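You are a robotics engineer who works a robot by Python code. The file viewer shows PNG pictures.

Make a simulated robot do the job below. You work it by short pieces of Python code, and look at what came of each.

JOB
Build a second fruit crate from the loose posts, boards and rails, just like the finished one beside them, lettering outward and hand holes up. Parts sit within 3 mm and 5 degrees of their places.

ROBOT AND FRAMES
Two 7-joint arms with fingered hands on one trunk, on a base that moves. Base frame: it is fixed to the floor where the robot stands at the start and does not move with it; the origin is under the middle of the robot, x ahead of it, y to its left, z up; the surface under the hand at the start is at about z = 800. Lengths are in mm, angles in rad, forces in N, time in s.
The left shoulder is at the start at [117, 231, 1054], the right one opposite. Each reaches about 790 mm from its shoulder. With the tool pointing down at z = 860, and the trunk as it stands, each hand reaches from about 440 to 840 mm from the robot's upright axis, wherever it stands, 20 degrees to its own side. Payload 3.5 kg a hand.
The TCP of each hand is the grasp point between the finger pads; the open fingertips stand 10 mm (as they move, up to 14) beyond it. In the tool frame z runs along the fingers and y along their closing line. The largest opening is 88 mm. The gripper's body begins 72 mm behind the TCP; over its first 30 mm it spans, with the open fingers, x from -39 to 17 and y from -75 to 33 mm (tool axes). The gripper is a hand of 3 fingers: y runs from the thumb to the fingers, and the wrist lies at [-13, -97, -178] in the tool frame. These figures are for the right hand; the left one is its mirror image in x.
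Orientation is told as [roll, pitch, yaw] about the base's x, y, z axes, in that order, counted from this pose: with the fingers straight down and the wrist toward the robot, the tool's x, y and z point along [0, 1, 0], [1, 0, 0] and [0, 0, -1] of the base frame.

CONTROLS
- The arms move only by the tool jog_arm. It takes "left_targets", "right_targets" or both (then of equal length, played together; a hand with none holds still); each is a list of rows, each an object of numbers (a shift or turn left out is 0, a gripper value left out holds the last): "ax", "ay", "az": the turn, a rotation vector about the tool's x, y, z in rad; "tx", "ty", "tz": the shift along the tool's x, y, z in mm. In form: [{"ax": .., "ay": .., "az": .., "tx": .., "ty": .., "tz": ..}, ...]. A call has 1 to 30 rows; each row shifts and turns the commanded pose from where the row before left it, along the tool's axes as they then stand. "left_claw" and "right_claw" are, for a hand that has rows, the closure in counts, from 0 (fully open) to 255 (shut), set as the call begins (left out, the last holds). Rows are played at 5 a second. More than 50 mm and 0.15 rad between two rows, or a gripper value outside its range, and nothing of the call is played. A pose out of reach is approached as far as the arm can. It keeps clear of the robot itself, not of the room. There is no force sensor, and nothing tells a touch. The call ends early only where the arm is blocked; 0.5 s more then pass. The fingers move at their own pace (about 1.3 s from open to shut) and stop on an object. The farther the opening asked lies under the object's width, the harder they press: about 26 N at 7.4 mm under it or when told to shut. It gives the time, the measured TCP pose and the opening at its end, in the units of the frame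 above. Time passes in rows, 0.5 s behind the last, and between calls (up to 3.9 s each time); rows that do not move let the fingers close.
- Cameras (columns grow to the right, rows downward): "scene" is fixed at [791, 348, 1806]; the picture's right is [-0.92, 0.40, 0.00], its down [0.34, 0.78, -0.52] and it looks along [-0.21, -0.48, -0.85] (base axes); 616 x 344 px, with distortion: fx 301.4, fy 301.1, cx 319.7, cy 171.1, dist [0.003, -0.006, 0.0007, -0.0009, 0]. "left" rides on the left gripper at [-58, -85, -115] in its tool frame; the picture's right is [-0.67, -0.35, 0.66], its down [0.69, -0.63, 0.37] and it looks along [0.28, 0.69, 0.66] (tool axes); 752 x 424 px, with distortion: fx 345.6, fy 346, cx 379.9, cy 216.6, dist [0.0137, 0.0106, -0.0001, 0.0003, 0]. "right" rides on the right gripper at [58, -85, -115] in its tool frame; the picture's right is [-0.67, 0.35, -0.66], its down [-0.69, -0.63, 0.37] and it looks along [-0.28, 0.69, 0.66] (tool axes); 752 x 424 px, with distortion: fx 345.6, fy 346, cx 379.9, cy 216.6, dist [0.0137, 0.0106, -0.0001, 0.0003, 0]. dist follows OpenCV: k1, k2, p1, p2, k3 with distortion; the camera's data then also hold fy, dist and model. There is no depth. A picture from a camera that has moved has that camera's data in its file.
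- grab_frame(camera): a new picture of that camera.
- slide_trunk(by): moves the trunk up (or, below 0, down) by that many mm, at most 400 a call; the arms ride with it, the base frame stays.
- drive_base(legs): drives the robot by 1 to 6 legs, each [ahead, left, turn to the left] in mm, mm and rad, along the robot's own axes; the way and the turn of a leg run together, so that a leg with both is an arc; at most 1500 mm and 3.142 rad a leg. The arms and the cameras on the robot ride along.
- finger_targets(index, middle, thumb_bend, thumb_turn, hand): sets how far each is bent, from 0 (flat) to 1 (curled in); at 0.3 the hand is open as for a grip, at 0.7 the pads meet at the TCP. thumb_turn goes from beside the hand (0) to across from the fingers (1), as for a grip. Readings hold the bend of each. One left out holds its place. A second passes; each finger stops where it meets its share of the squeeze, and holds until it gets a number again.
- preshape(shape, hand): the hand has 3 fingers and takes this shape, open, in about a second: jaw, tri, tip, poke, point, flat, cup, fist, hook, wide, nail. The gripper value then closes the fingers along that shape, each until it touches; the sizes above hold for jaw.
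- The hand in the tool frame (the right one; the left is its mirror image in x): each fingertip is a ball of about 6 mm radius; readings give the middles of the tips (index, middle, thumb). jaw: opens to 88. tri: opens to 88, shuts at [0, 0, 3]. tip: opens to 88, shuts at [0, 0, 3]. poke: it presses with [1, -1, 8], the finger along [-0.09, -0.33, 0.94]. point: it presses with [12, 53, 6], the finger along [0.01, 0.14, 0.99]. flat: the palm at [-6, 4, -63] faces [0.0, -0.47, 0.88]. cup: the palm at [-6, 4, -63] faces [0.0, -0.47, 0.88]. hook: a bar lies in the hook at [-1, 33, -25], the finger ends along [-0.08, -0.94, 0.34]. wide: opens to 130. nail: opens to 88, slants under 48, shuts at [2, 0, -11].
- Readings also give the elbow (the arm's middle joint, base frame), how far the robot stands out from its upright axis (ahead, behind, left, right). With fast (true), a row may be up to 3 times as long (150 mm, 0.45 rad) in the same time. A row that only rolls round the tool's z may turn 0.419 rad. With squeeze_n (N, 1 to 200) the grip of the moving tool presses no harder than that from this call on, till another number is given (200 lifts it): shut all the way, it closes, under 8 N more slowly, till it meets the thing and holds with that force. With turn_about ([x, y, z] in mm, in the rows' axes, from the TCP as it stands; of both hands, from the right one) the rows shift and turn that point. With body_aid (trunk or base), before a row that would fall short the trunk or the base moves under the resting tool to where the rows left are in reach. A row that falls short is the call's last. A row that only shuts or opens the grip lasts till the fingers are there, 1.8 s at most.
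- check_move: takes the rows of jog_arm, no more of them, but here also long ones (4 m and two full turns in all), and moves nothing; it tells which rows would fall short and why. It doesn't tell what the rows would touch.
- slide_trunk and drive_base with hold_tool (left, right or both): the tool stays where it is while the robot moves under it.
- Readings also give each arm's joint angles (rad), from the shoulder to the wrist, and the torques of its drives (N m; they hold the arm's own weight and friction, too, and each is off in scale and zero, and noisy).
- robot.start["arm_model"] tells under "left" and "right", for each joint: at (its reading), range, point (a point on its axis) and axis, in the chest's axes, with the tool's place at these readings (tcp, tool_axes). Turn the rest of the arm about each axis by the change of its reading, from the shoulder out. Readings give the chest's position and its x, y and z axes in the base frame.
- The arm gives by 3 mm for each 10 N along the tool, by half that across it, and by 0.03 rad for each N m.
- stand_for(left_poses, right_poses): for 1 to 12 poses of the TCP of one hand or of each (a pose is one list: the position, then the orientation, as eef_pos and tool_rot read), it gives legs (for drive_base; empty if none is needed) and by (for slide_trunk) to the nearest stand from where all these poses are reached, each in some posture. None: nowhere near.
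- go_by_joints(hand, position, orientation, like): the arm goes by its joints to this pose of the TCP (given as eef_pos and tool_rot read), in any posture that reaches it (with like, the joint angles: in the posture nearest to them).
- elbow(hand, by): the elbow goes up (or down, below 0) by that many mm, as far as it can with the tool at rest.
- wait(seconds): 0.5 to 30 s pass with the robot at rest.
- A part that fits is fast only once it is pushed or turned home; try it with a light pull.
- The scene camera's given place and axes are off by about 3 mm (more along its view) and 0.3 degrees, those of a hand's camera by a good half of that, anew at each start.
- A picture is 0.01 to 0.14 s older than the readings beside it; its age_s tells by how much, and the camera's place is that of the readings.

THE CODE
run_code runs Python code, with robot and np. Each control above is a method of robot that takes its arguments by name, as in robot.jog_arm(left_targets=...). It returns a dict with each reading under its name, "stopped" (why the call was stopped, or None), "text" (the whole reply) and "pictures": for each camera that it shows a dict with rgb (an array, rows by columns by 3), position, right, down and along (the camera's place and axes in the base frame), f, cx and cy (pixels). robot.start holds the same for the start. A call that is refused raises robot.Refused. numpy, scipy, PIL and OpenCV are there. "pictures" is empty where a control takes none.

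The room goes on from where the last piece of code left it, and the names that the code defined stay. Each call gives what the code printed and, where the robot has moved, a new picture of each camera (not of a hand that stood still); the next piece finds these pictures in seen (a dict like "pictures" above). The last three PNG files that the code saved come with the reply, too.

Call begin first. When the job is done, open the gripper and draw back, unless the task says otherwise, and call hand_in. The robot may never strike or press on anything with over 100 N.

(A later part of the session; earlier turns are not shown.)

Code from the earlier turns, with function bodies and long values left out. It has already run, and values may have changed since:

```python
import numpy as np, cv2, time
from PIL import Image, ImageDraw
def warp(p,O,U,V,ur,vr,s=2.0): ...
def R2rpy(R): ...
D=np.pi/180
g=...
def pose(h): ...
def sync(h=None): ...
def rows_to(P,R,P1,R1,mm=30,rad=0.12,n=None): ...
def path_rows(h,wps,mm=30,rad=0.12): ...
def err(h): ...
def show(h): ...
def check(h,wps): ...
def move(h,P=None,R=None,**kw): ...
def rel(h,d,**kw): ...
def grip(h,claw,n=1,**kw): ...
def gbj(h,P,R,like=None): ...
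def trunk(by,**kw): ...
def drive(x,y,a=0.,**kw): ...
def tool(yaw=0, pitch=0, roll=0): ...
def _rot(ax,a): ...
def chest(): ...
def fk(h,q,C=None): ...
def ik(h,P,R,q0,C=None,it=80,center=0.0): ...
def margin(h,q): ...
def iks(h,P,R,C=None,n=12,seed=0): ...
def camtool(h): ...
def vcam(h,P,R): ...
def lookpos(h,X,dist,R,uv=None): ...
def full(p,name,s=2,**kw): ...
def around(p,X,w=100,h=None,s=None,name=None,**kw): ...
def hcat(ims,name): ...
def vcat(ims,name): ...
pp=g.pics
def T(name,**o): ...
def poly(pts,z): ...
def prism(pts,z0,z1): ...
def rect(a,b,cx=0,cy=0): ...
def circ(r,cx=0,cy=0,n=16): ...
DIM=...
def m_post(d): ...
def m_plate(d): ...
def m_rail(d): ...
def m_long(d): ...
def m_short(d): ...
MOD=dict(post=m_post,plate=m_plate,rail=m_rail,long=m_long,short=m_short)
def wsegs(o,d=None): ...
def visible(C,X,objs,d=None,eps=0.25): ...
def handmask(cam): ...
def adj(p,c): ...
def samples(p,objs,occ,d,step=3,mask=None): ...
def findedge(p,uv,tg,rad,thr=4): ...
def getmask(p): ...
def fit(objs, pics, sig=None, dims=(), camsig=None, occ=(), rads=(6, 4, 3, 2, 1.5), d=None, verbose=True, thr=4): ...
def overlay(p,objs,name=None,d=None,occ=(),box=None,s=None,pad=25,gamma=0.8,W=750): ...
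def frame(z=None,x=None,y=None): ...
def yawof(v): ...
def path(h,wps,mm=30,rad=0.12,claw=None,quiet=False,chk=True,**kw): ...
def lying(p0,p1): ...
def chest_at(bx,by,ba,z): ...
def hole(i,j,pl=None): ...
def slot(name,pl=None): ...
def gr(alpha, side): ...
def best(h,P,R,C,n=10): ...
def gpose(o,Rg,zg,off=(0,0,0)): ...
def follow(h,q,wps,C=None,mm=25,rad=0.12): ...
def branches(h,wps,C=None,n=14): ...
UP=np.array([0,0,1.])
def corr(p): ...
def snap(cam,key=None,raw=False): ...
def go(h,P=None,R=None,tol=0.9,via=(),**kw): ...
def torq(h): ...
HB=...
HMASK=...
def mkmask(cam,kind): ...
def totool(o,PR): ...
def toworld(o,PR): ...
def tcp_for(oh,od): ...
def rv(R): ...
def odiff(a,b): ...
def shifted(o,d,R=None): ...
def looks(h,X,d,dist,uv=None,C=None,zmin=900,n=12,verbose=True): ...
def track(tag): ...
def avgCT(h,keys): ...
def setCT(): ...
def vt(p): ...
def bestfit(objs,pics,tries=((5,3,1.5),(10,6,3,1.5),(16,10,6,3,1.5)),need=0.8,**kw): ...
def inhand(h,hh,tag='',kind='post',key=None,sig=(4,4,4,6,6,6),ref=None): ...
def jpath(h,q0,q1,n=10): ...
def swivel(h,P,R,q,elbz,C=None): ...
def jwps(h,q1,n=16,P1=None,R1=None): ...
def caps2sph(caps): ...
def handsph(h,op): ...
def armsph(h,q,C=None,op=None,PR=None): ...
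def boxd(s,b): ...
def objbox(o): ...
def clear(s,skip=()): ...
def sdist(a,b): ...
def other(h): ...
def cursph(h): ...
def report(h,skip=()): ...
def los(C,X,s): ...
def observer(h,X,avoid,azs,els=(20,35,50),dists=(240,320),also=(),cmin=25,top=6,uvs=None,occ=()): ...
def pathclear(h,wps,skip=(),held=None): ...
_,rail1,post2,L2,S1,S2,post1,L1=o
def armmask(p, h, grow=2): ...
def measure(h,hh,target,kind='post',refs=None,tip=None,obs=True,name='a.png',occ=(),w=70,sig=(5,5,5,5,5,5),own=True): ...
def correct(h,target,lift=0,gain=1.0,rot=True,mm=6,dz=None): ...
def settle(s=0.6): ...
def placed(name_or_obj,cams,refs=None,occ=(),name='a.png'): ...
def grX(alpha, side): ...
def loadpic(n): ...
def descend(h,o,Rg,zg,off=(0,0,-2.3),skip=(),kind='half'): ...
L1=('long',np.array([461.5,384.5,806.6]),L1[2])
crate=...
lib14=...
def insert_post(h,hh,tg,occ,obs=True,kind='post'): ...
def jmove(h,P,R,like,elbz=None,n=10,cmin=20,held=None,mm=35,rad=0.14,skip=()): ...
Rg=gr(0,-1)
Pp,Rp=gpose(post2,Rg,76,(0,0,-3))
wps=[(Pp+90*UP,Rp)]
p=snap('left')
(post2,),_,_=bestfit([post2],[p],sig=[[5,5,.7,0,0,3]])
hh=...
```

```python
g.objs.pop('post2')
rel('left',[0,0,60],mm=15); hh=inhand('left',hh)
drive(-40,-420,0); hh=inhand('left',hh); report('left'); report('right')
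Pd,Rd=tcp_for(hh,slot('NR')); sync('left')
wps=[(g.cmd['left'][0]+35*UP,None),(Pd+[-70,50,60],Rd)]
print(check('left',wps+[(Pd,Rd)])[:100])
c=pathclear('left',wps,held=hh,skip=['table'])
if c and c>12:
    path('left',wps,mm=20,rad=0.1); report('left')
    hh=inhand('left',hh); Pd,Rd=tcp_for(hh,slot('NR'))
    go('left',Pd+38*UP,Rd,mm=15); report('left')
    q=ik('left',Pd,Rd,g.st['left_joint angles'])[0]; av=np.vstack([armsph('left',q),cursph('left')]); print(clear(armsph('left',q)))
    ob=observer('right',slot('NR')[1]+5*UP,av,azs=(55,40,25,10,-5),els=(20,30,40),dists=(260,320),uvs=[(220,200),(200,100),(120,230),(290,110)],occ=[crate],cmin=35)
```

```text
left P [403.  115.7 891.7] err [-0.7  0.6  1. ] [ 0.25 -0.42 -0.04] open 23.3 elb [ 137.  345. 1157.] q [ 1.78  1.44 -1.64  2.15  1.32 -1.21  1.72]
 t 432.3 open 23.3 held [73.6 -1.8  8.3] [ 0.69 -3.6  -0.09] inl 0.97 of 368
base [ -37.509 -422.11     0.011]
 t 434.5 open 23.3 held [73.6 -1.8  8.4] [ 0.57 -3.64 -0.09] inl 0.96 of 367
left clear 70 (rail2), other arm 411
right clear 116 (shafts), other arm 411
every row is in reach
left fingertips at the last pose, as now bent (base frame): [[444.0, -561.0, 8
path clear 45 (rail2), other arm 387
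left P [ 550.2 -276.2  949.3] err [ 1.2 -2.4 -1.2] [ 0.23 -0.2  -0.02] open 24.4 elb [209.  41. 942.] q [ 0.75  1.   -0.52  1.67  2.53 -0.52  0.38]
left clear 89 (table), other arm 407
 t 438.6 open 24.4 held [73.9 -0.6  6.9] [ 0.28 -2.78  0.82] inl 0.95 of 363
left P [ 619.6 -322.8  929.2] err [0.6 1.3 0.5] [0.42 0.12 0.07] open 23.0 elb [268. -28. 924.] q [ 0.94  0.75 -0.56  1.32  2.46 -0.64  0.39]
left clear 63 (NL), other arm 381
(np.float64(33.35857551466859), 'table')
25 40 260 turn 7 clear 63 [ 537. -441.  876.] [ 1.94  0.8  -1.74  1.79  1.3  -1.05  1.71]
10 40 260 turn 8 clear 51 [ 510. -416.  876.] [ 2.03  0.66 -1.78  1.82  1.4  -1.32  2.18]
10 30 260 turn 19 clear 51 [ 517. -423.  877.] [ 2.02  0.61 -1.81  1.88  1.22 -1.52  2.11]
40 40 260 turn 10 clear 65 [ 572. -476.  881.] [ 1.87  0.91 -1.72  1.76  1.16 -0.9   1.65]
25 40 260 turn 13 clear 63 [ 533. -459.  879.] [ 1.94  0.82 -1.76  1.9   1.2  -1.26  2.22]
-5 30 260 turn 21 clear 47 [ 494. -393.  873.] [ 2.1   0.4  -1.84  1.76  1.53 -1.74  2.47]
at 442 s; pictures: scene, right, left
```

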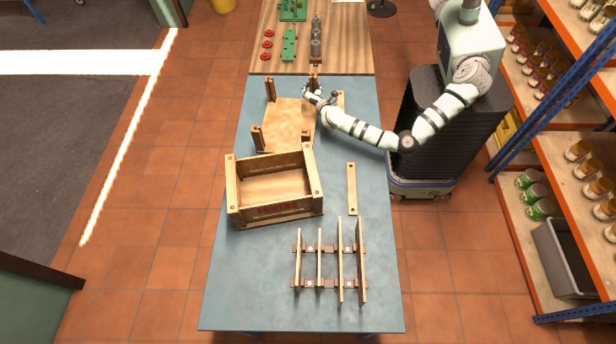

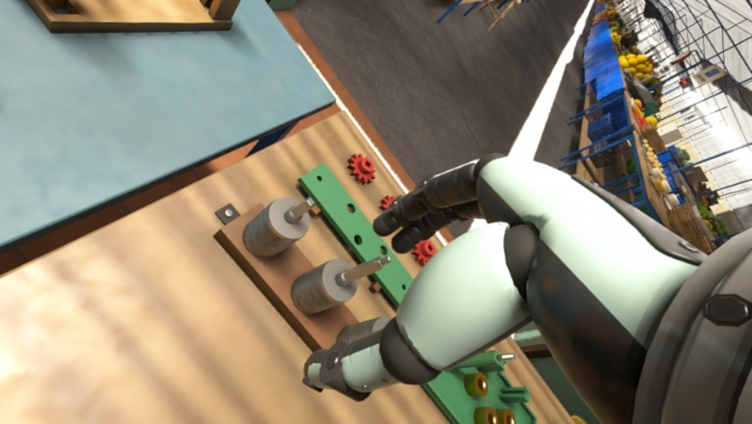

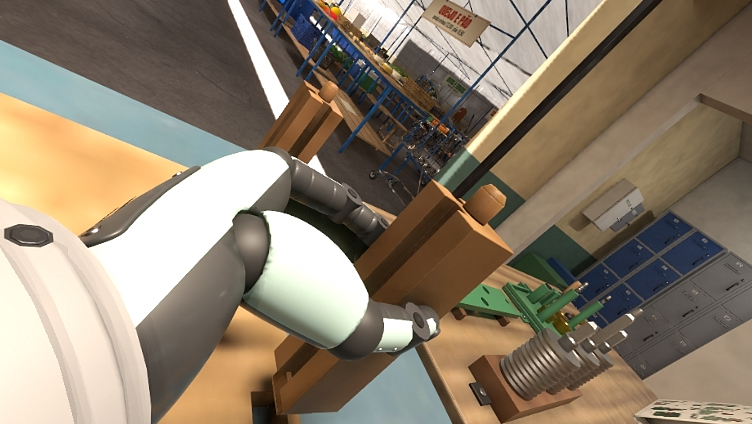

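```python
o=ob[0]; sync('right')
wps=[(o['P']+[-30,-20,170],o['R']),(o['P'],o['R'])]
if pathclear('right',wps)>20:
    path('right',wps,mm=30,claw=0); report('right'); settle()
    tg=slot('NR'); occ=[crate,g.objs['FR'],g.objs['FL'],g.objs['NL']]
    hh=measure('left',hh,tg,tip=g.tip,occ=occ)
```

```text
path clear 64 (table), other arm 85
right P [ 537.1 -440.6  877.9] err [0.2 0.1 1.9] [-0.08  0.13 -0.07] open 81.3 elb [ 347. -725. 1187.] q [ 2.05  0.78 -1.86  1.8   1.31 -0.97  1.75]
right clear 66 (table), other arm 82
t 446.1 tip err [[-0.87, 4.27, 34.47]] rot [2.29 0.44 0.18] inl 0.85 [(359, 412), (376, 427)] held [74.7 -0.5  5.1] open 22.9 tcp [ 619.3 -322.5  929.2]
at 447 s; pictures: scene, right, a.png
```

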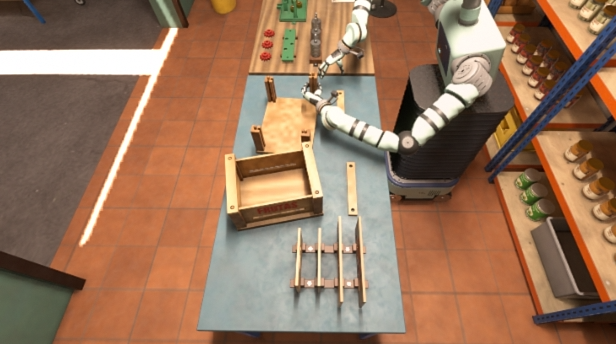

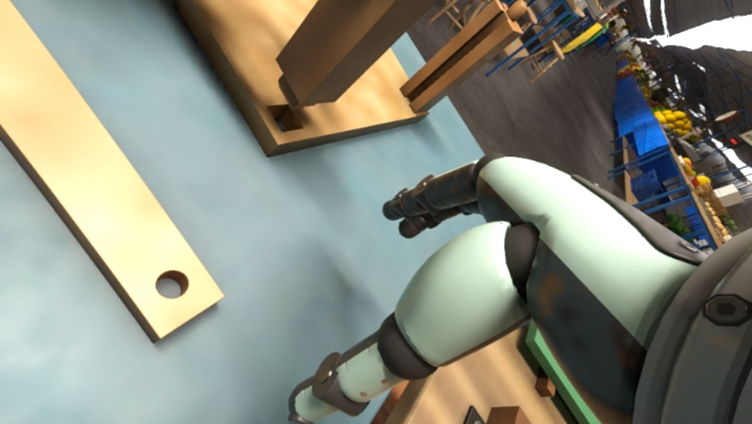

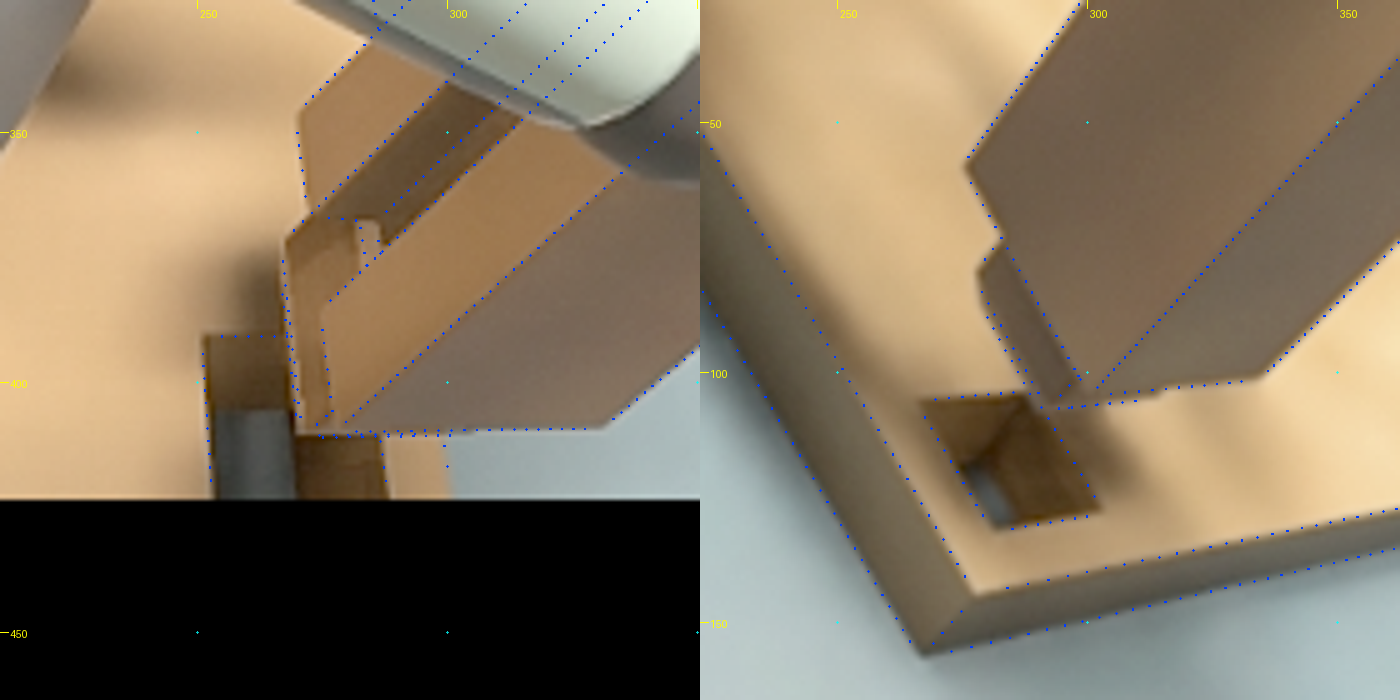

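```python
lib14=lib14.replace("if z1<0.9: return","if z1<1.3: return"); exec(lib14)
correct('left',tg,24,mm=4); settle(); hh=measure('left',hh,tg,tip=g.tip,occ=occ,name=None); report('left')
hh,ok=insert_post('left',hh,tg,occ); print(ok); report('left',['plate'])
```

```text
t 450.9 tip err [[-0.54, -0.45, 24.54]] rot [-0.   -0.23 -0.2 ] inl 0.78 [(316, 412), (376, 423)] held [74.8 -0.5  5. ] open 22.9 tcp [ 617.7 -324.4  918.8]
left clear 46 (table), other arm 79
t 456.1 tip err [[0.48, -0.85, 19.75]] rot [-0.91  0.18  0.3 ] inl 0.73 [(308, 414), (382, 420)] held [74.6 -0.5  5.4] open 23.9 tcp [ 618.5 -324.   914.6]
t 461.7 tip err [[-0.9, -1.3, 14.54]] rot [-0.78  0.19  0.48] inl 0.76 [(316, 404), (381, 406)] held [74.1 -0.4  5.9] open 23.0 tcp [ 617.5 -323.5  907. ]
   dT [-0.07  0.21  0.24  0.43  0.08 -0.06  0.07]
t 467.3 tip err [[0.63, -0.01, 11.77]] rot [-0.56  0.13 -0.41] inl 0.72 [(256, 382), (338, 391)] held [74.3 -0.3  5.1] open 24.5 tcp [ 618.7 -323.5  900.9]
   dT [ 0.42  0.39 -0.05  0.63  0.16  0.03  0.09]
not following
False
left clear 29 (table), other arm 79
at 469 s; pictures: scene, left, a.png
```

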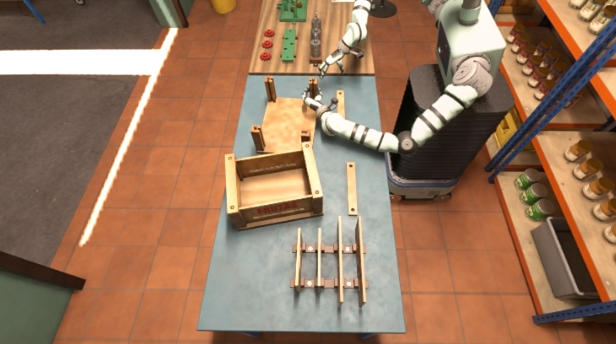

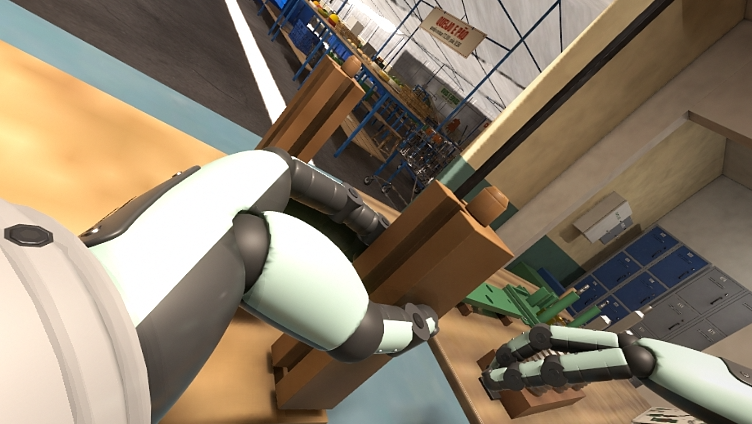

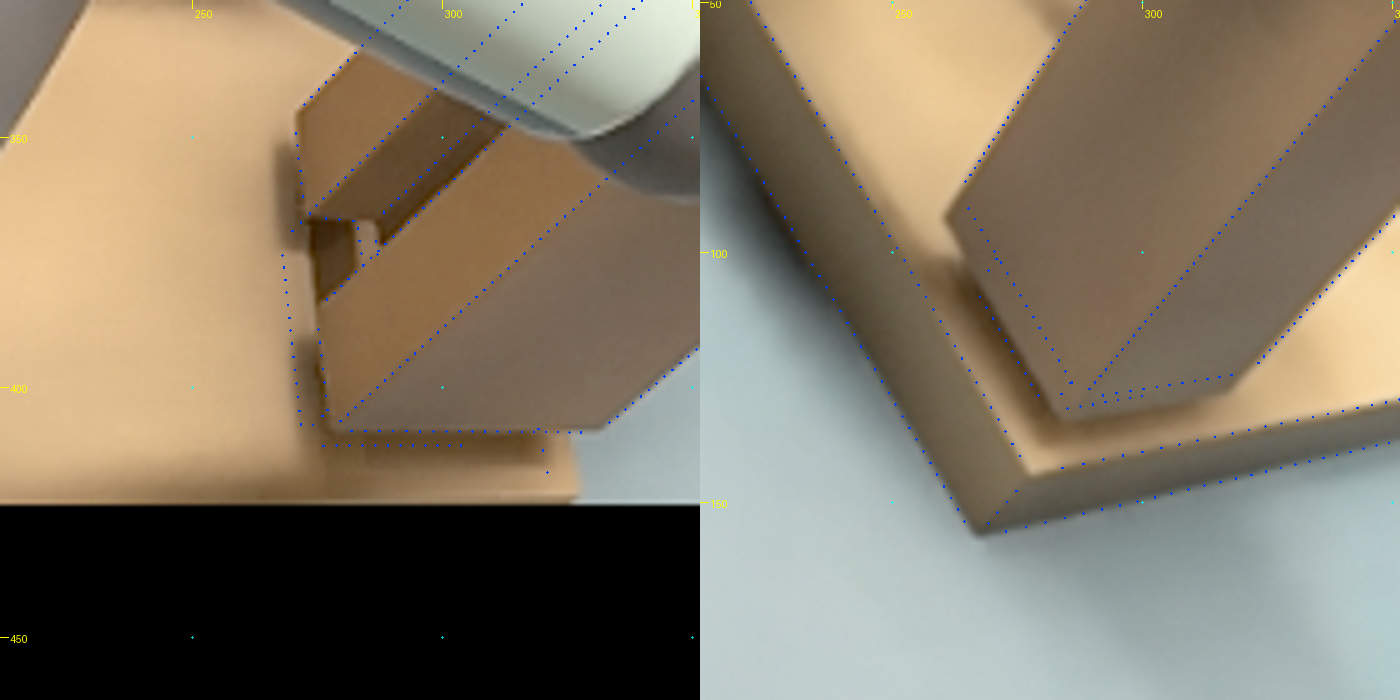

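```python
T0=torq('left')
rel('left',[0,0,-7.5],mm=2,quiet=True,chk=False); settle(); print(torq('left')-T0, pose('left')[0]); report('left',['plate'])
grip('left',70)
R=g.cmd['left'][1]; rel('left',-R[:,2]*45+[-5,0,20],mm=12); report('left')
g.objs['NR']=placed('NR',['left','right'],occ=occ)
```

```text
[-0.16  0.11 -0.44 -0.02 -0.04  0.02 -0.01] [ 618.902 -324.137  894.6  ]
left clear 25 (table), other arm 79
left open 66.2 tips [[-5.5, 36.8, 3.3], [9.1, 38.3, 3.2], [-0.3, -39.8, 2.6]] bend [0.41, 0.41, 0.39, 0.99]
left P [ 617.  -277.3  913.9] err [-0.1  1.7  1.1] [0.12 0.51 0.31] open 65.8 elb [251. -32. 901.] q [ 0.85  0.7  -0.38  1.24  2.48 -0.83  0.37]
left clear 39 (table), other arm 124
placed err [0.44 0.17 0.25] [-0.05  0.21  0.69] [(232, 314), (398, 402)] cams [-0.3  0.7 -2.   0.1  0.4  0.1  0.3 -0.3  0.4  0.  -0.   0. ]
at 475 s; pictures: scene, left, a.png
```

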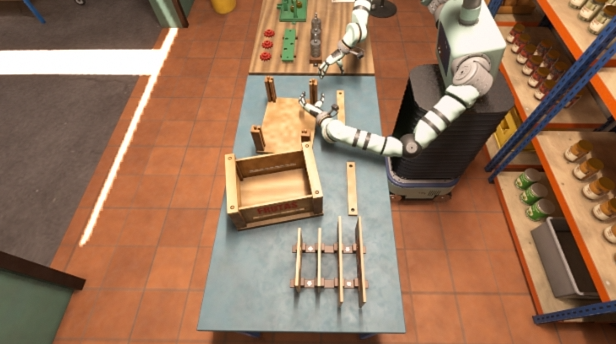

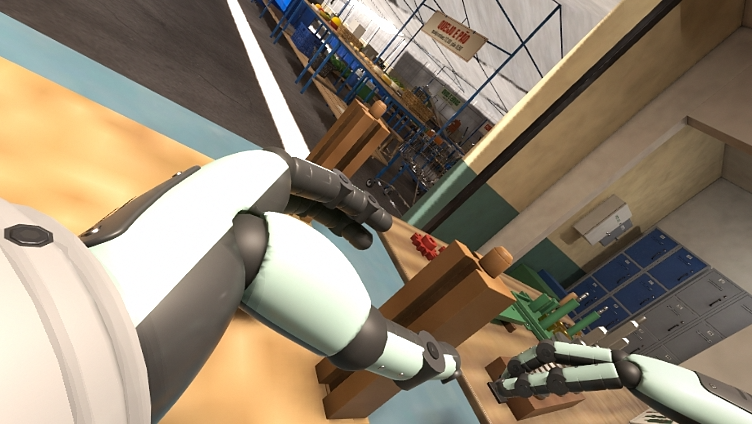

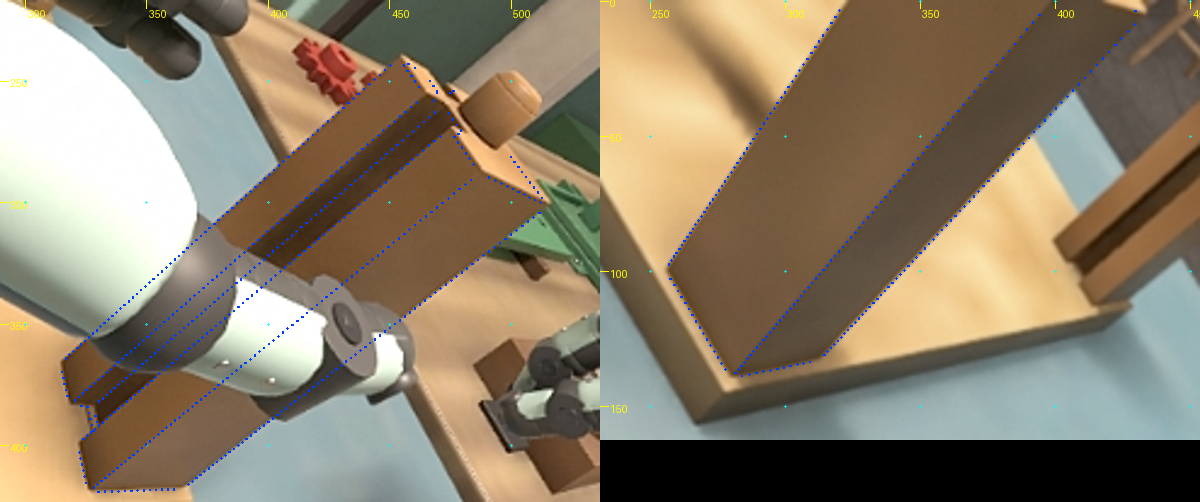

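```python
sync()
wps=[(g.cmd['right'][0]+[-30,-20,100],None),([460,-640,1110],tool(10))]
c=pathclear('right',wps)
if c and c>20: path('right',wps,mm=35)
wps=[(g.cmd['left'][0]+[-10,15,60],None),(g.cmd['left'][0]+[-50,30,160],None)]
c=pathclear('left',wps)
if c and c>10: path('left',wps,mm=25)
jmove('left',[470,-200,1100],tool(0),[1.6,1.4,-1.1,2.1,1.8,-1.5,1.5],elbz=1200)
grip('left',0)
pl=snap('left','l20')
drive(-60,150,0)
grip('left',150)
go('left',[500,400,1030],tool(0)); pl2=snap('left','l21'); full(pl2,'a.png')
```

```text
path clear 69 (table), other arm 123
right P [ 461.1 -637.5 1109.1] err [ 1.1  2.5 -0.9] [ 0.13 -0.09  0.41] open 81.3 elb [ 180. -884. 1255.] q [ 2.5   1.54 -1.78  2.05  2.09 -1.39  1.25]
path clear 27 (NR), other arm 362
left P [ 566.8 -248.1 1074.6] err [-0.2 -0.8  0.7] [0. 0. 0.] open 65.8 elb [227.  51. 993.] q [ 0.91  1.11 -0.39  1.66  2.47 -0.65  0.78]
joint path clear 120 (NR) other arm 286 [ 1.93  1.44 -1.12  2.03  2.05 -1.79  1.61]
left P [ 470.3 -201.5 1098.9] err [ 0.3 -1.5 -1.1] [ 0.23 -0.17 -0.08] open 65.8 elb [ 226.   47. 1195.] q [ 1.86  1.43 -1.02  2.04  2.06 -1.85  1.64]
left open 86.6 tips [[-5.8, 50.1, 1.8], [9.6, 50.4, 3.3], [0.0, -50.6, 0.6]] bend [0.3, 0.3, 0.3, 0.97]
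base [-48.974 145.484  -0.015]
left open 36.5 tips [[-5.3, 23.9, 4.1], [10.1, 25.1, 3.5], [0.2, -25.7, 3.0]] bend [0.54, 0.53, 0.53, 1.0]
left P [ 499.2  401.  1029.8] err [-0.8  1.  -0.2] [0.11 0.   0.09] open 36.2 elb [ 215.  628. 1156.] q [ 1.62  1.49 -1.01  2.01  1.82 -1.61  1.46]
at 497 s; pictures: scene, right, left, a.png
```

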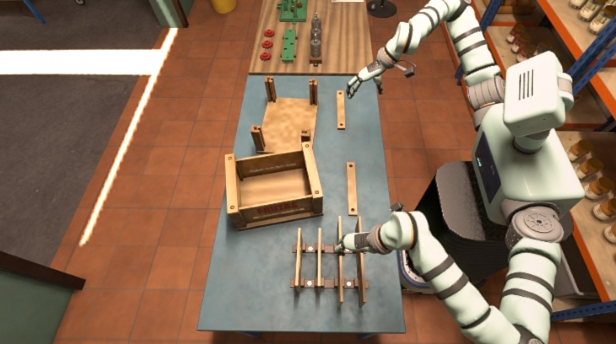

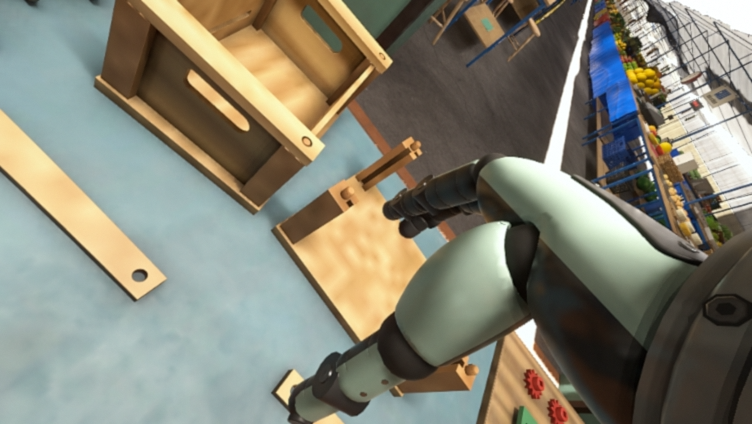

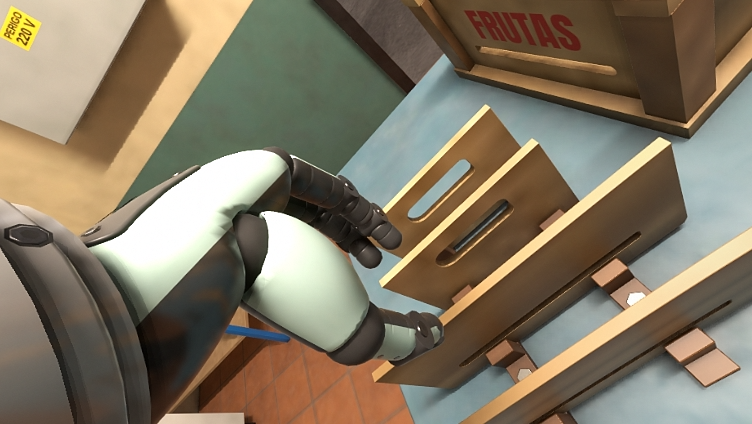

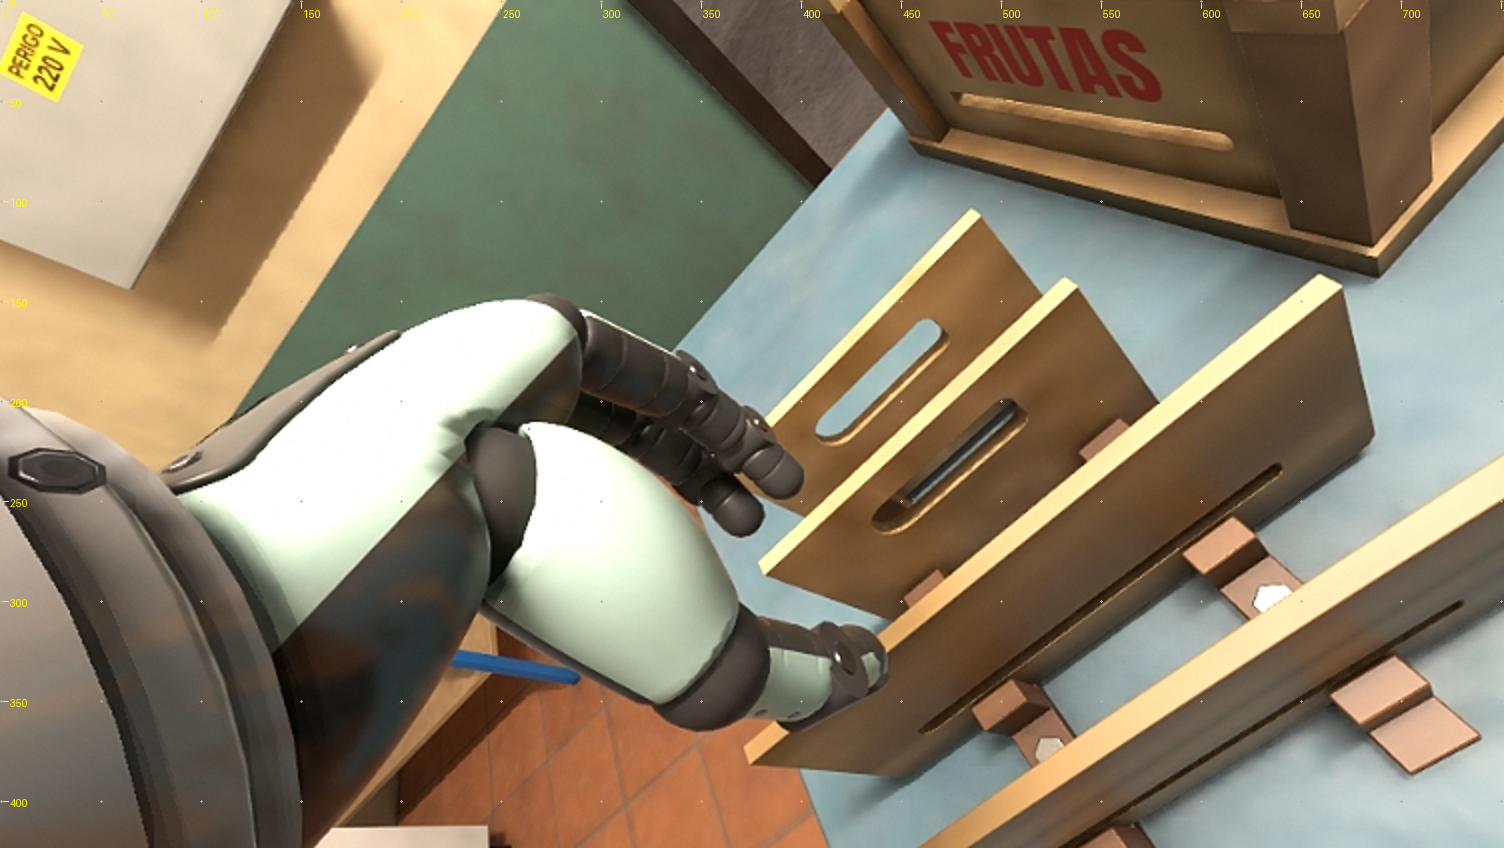

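```python
HMASK['mid']=HB+[(362,368),(340,356),(316,338),(316,322),(326,311),(350,306),(394,308),(402,288),(412,268),(385,268),(378,256),(362,246),(357,232),(372,215),(395,198),(412,178),(428,174)]
pl2['mask']=mkmask('left','mid')
o,_,ps=fit([L2,S1,S2,L1],[pl2],sig=[[3,3,1,0,2,1]]*4,rads=(4,2.5,1.5)); L2,S1,S2,L1=o
def face(p,b,half,s=5,side=1):
    O=b[1]+b[2][:,1]*DIM['Bt']/2*side
    im=Image.fromarray((255*(warp(p,O+b[2]@[half+10,0,130],-b[2][:,0],-b[2][:,2],(0,2*half+20),(0,145),s)/255.)**0.6).astype(np.uint8)); d=ImageDraw.Draw(im,'RGBA')
    for x in range(-int(half//10)*10,int(half)+1,10): c=(half+10-x)*s; d.line([(c,0),(c,145*s)],fill=(0,255,255,50)); d.text((c,0),str(x),fill=(255,255,0))
    for z in range(-10,130,10): r=(130-z)*s; d.line([(0,r),(im.width,r)],fill=(0,255,255,50)); d.text((0,r),str(z),fill=(255,255,0))
    return im
face(pl2,L2,124).save('a.png'); hcat([face(pl2,S2,84,4),face(pp['l4'],S2,84,4)],'b.png')
```

```text
fit inl ['619/870'] {}
   long [522.64 384.75 805.71] d [ 2.11  1.6  -1.11  0.   -0.   -0.01] sd [0.14 0.19 0.42 0.   0.06 0.04]
   short [586.02 384.37 807.48] d [ 1.05  0.67  0.77  0.    0.11 -0.07] sd [0.56 0.11 0.47 0.   0.38 0.08]
   short [647.88 384.01 806.95] d [ 1.68  0.62  0.69  0.   -0.12 -0.05] sd [1.39 0.19 0.77 0.   0.81 0.18]
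   long [460.25 384.5  806.6 ] d [-1.25  0.   -0.    0.    0.99  0.28] sd [0.16 3.   1.   0.   0.14 0.1 ]
at 497 s; pictures: a.png, b.png
```

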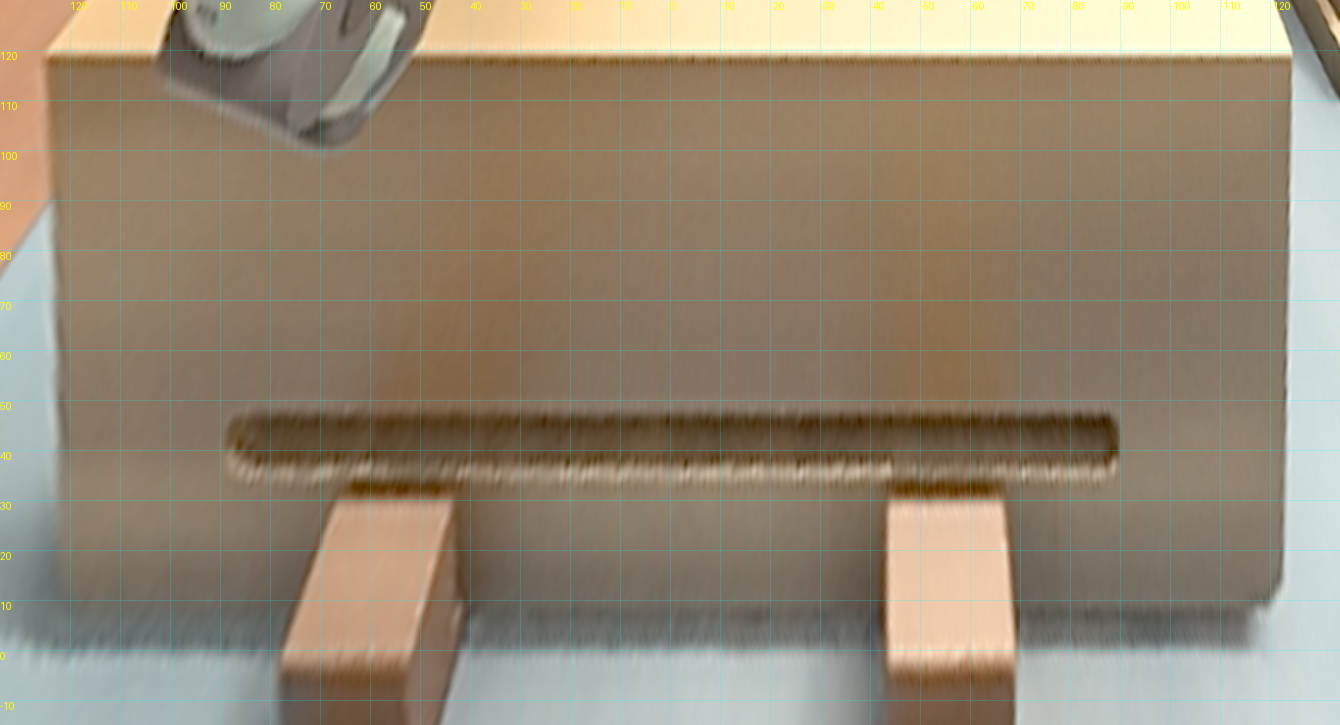

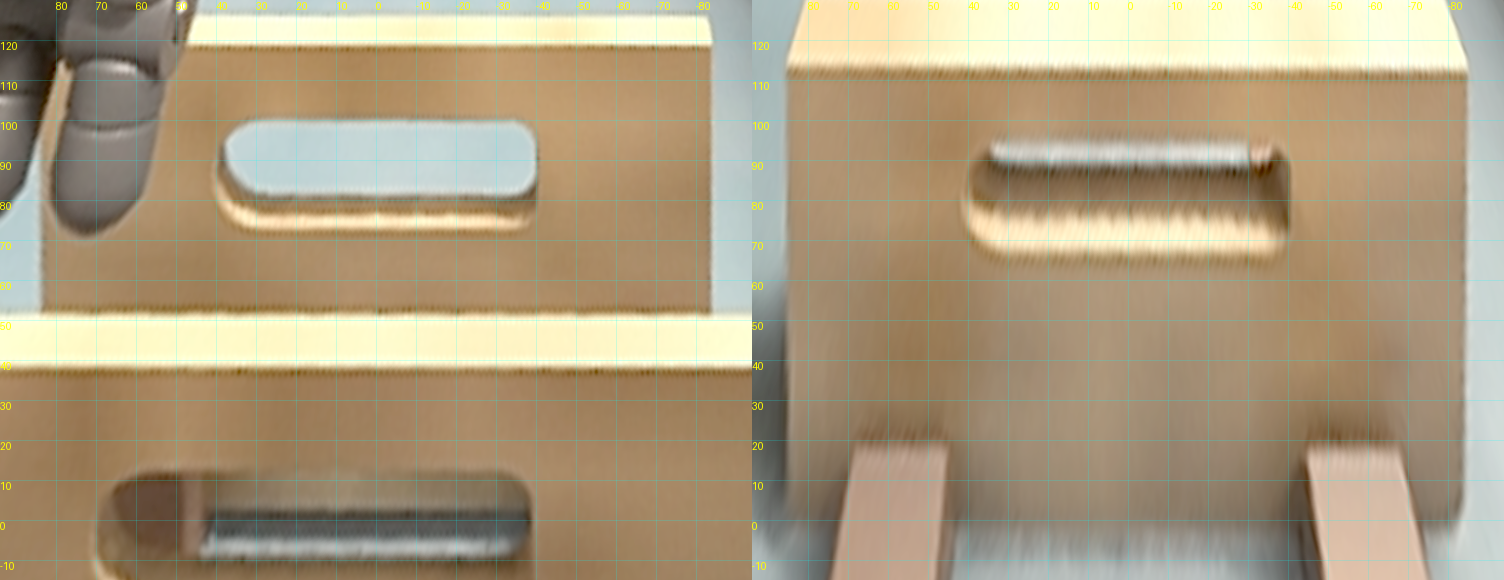

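```python
def m_top(L):
    def f(d):
        a=d[L]/2;t=d['Bt']/2;H=d['Bh']; s=poly(rect(a,t),H)+[(np.array([x,y,H-70.]),np.array([x,y,H])) for x,y in rect(a,t)]
        return s,[([-a,-t,0],[a,t,H])]
    return f
MOD['longtop']=m_top('Ll'); MOD['shorttop']=m_top('Sl')
astop=lambda b:(b[0]+'top',b[1],b[2]); asfull=lambda b:(b[0].replace('top',''),b[1],b[2])
o,_,ps=fit([astop(L2)],[pl2,corr(pp['l3']),corr(pp['l4'])],sig=[[3,3,2,0,2,1]],camsig=[.7,.7,.7,.1,.1,.1],rads=(4,2.5,1.5),occ=[L1,S1,S2]); L2=asfull(o[0]); print(L2[2], L2[1]+L2[2][:,2]*DIM['Bh'])
RgB=frame(z=[0,0,-1.],y=[0,-1.,0]); Rg=RgB
L2t=astop(L2)
go('left',gpose(L2t,Rg,104)[0]+55*UP,gpose(L2t,Rg,104)[1])
p=snap('left'); p['mask']=mkmask('left','mid')
(L2t,),_,_=bestfit([L2t],[p],sig=[[3,3,1,0,.5,1]],occ=[L1]); print(L2t[1],g.frac,g.x[:6]); overlay(p,[L2t],'a.png',W=1100)
```

```text
fit inl ['205/208', '256/259', '57/155'] {}
   longtop [523.08 384.73 806.47] d [ 0.44 -0.02  0.76  0.   -0.84  0.03] sd [0.73 0.65 0.62 0.   0.3  0.07]
   cams [[-0.52, 0.08, -0.25, -0.03, 0.05, 0.04], [0.46, -0.08, 0.15, -0.02, -0.05, 0.01], [0.03, -0.0, -0.0, -0.0, -0.0, -0.04]]
[[ 0.005 -1.     0.008]
 [ 1.     0.005  0.   ]
 [-0.     0.008  1.   ]] [524.035 384.735 925.47 ]
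left P [523.7 385.3 966.8] err [-0.2  0.6  1.3] [-0.17 -0.23 -0.1 ] open 36.2 elb [ 239.  618. 1124.] q [ 1.5   1.38 -1.06  1.97  1.63 -1.51  1.47]
[523.854 383.872 805.028] 0.9814814814814815 [ 0.774 -0.862 -1.446  0.    -0.052  0.034]
at 501 s; pictures: scene, left, a.png
```

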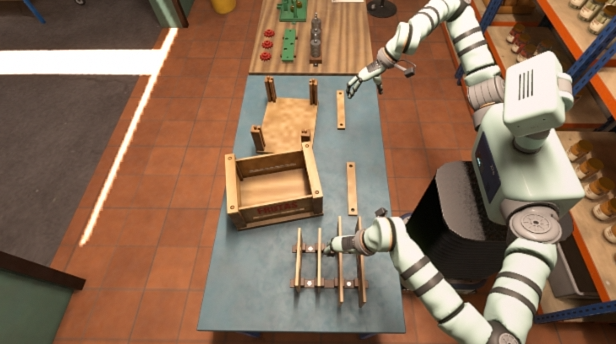

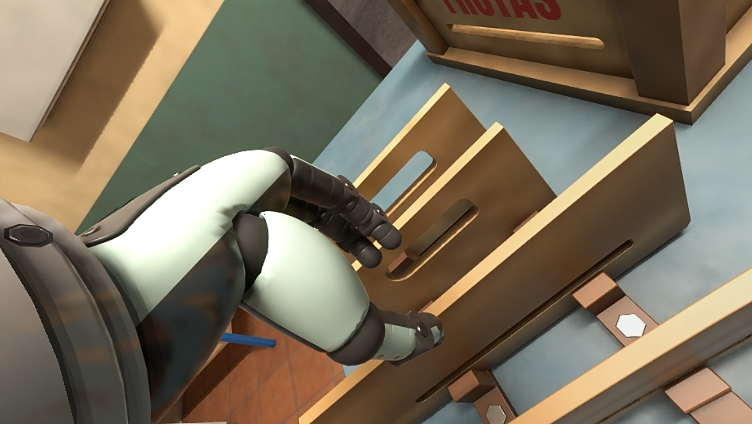

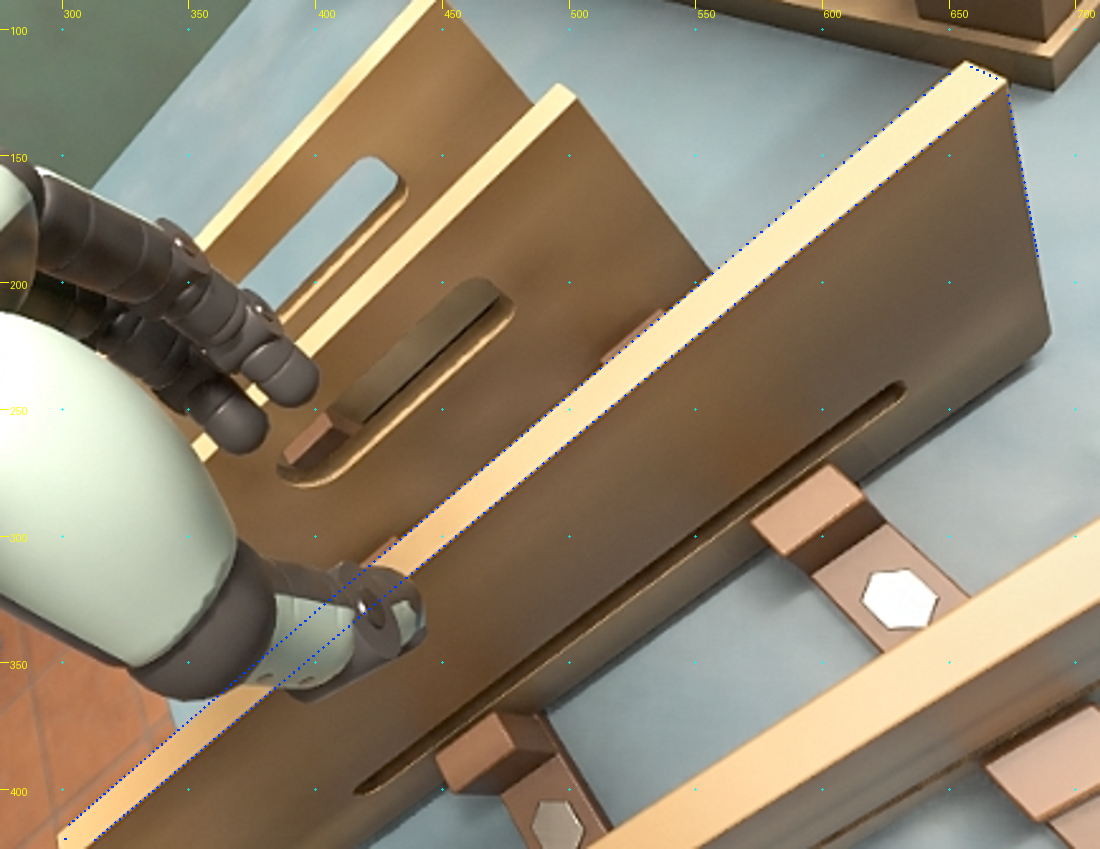

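```python
hh=descend('left',L2t,Rg,103,off=(0,0,0),skip=['L2'],kind='mid')
grip('left',255,squeeze_n=10)
snap('left','b1')
rel('left',[0,0,8],mm=3); settle(2)
p=snap('left','b2'); print(g.st['left_opening'],g.st['left_fingertips']); full(p,'a.png')
```

```text
to go [  1.   -2.4 -24.7] frac 0.99
to go [-0.1  0.4  2.2] frac 0.98
to go [ 0.3 -1.1 -0.9] frac 0.99
tcp in part frame [  1.1   0.3 103.9]
left clear 12 (S1), other arm 374
left open 0.8 tips [[-5.2, 4.3, 4.2], [8.9, 5.6, 3.7], [0.5, -11.8, 1.9]] bend [0.68, 0.7, 0.66, 1.0]
left P [526.1 383.6 917. ] err [0.2 0.9 0.8] [0.08 0.08 0.14] open 0.7 elb [ 241.  617. 1103.] q [ 1.41  1.34 -1.08  1.98  1.47 -1.44  1.51]
0.8 [[-6.4, 4.5, 4.2], [9.6, 4.8, 2.6], [-1.2, -10.6, 2.8]]
at 514 s; pictures: scene, left, a.png
```

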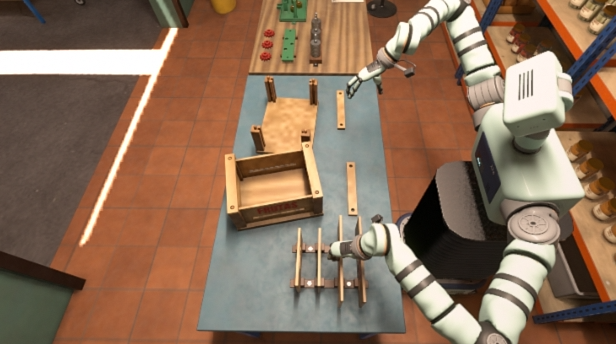

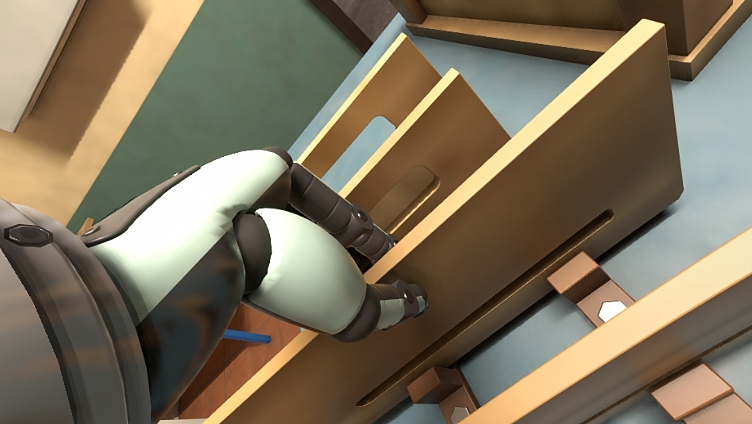

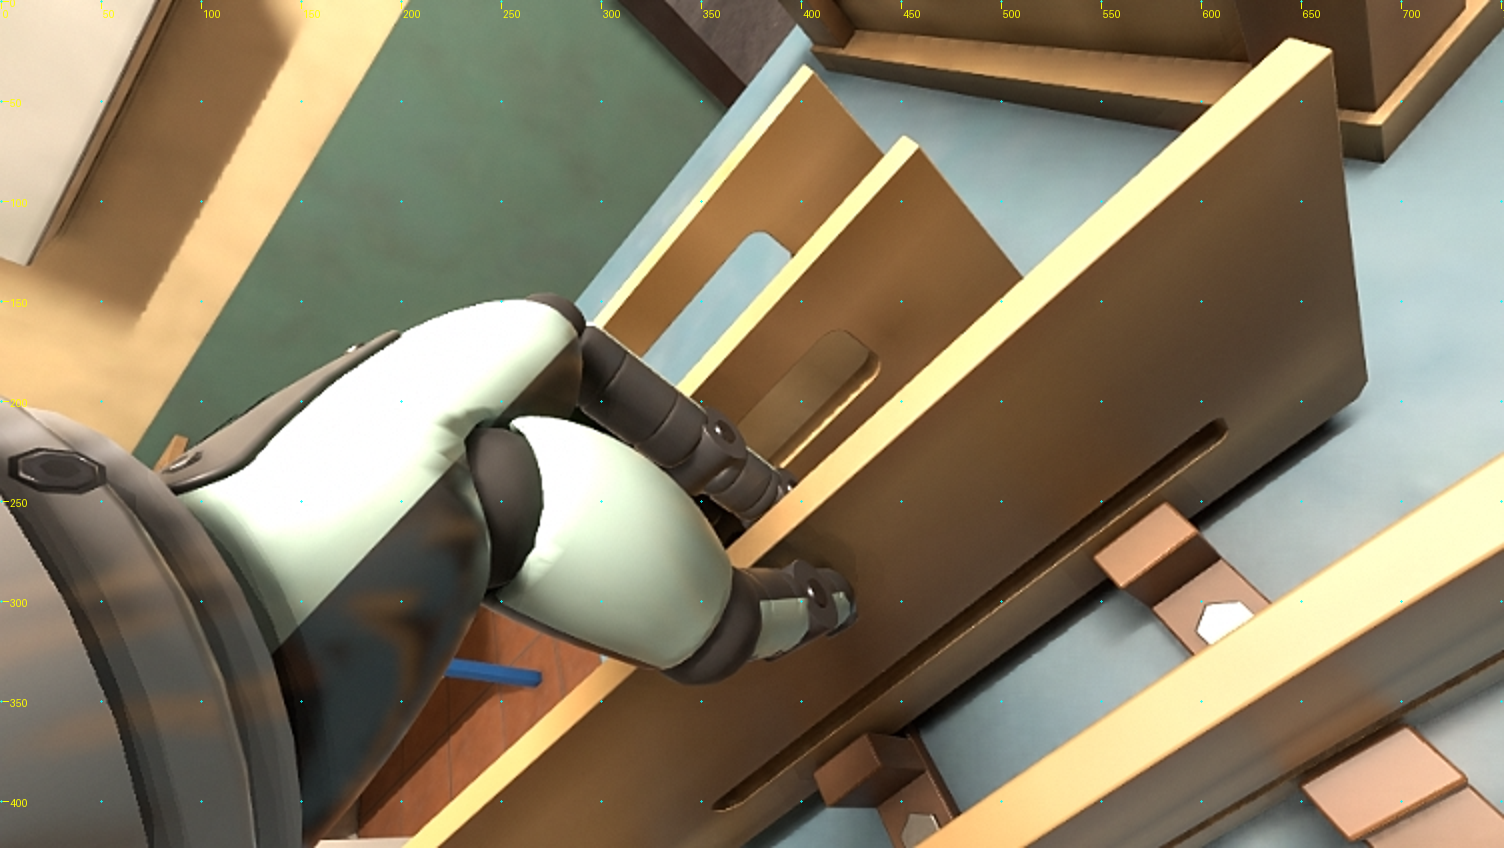

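```python
HMASK['pinch']=HB+[(380,332),(345,322),(331,308),(332,292),(345,279),(366,277),(392,283),(390,268),(364,250),(362,235),(395,205),(455,162)]
HMASK['pinch']=[(475,156),(495,150),(535,160),(600,185),(660,225),(700,250),(752,222),(752,424),(570,424),(530,296),(490,314),(432,334),(412,344),(385,334),(345,322),(331,308),(332,292),(345,279),(366,277),(392,283),(390,268),(364,250),(362,235),(395,205),(455,162)]
for k in ('b1','b2'):
    p=pp[k]; p['mask']=mkmask('left','pinch'); o,_,_=bestfit([toworld(hh,vt(p))],[p],sig=[[4,4,4,3,3,3]]); h2=totool(o[0],vt(p)); print(k,h2[1],rv(h2[2]@Rg),g.frac,g.sd[:6])
hh=h2
for i in range(2): settle(3); hh=inhand('left',hh,kind='pinch')
rel('left',[0,0,27],mm=5); settle(1)
hh=inhand('left',hh,kind='pinch')
for i in range(2): settle(3); hh=inhand('left',hh,kind='pinch')
overlay(g.last,[asfull(toworld(hh,vt(g.last)))],'a.png',W=1100)
```

```text
b1 [ -1.955   1.597 104.561] [-0.996 -0.317  0.626] 0.9959349593495935 [1.943 1.032 1.14  0.445 0.539 0.362]
b2 [  0.522   1.757 104.789] [-1.129  1.139  0.872] 0.991869918699187 [1.882 1.015 1.15  0.459 0.522 0.37 ]
 t 518.9 open 0.9 held [  0.4   1.4 104.8] [-0.89  0.22  0.52] inl 0.99 of 244
 t 522.1 open 1.8 held [  0.3   1.3 104.7] [-0.73  0.37  0.46] inl 0.99 of 245
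left P [525.2 382.3 943.8] err [-0.7 -0.4  0.6] [0.08 0.08 0.14] open 1.7 elb [ 245.  612. 1112.] q [ 1.46  1.36 -1.07  1.98  1.56 -1.49  1.5 ]
 t 524.8 open 1.7 held [  1.   -3.  105.8] [ 2.6   0.75 -0.54] inl 1.00 of 244
 t 528.1 open 1.7 held [  1.7  -4.3 104.7] [ 2.77  0.89 -0.68] inl 1.00 of 244
 t 531.3 open 1.6 held [  0.6  -5.6 104.4] [ 3.35 -0.    1.72] inl 0.99 of 250
at 531 s; pictures: scene, left, a.png
```

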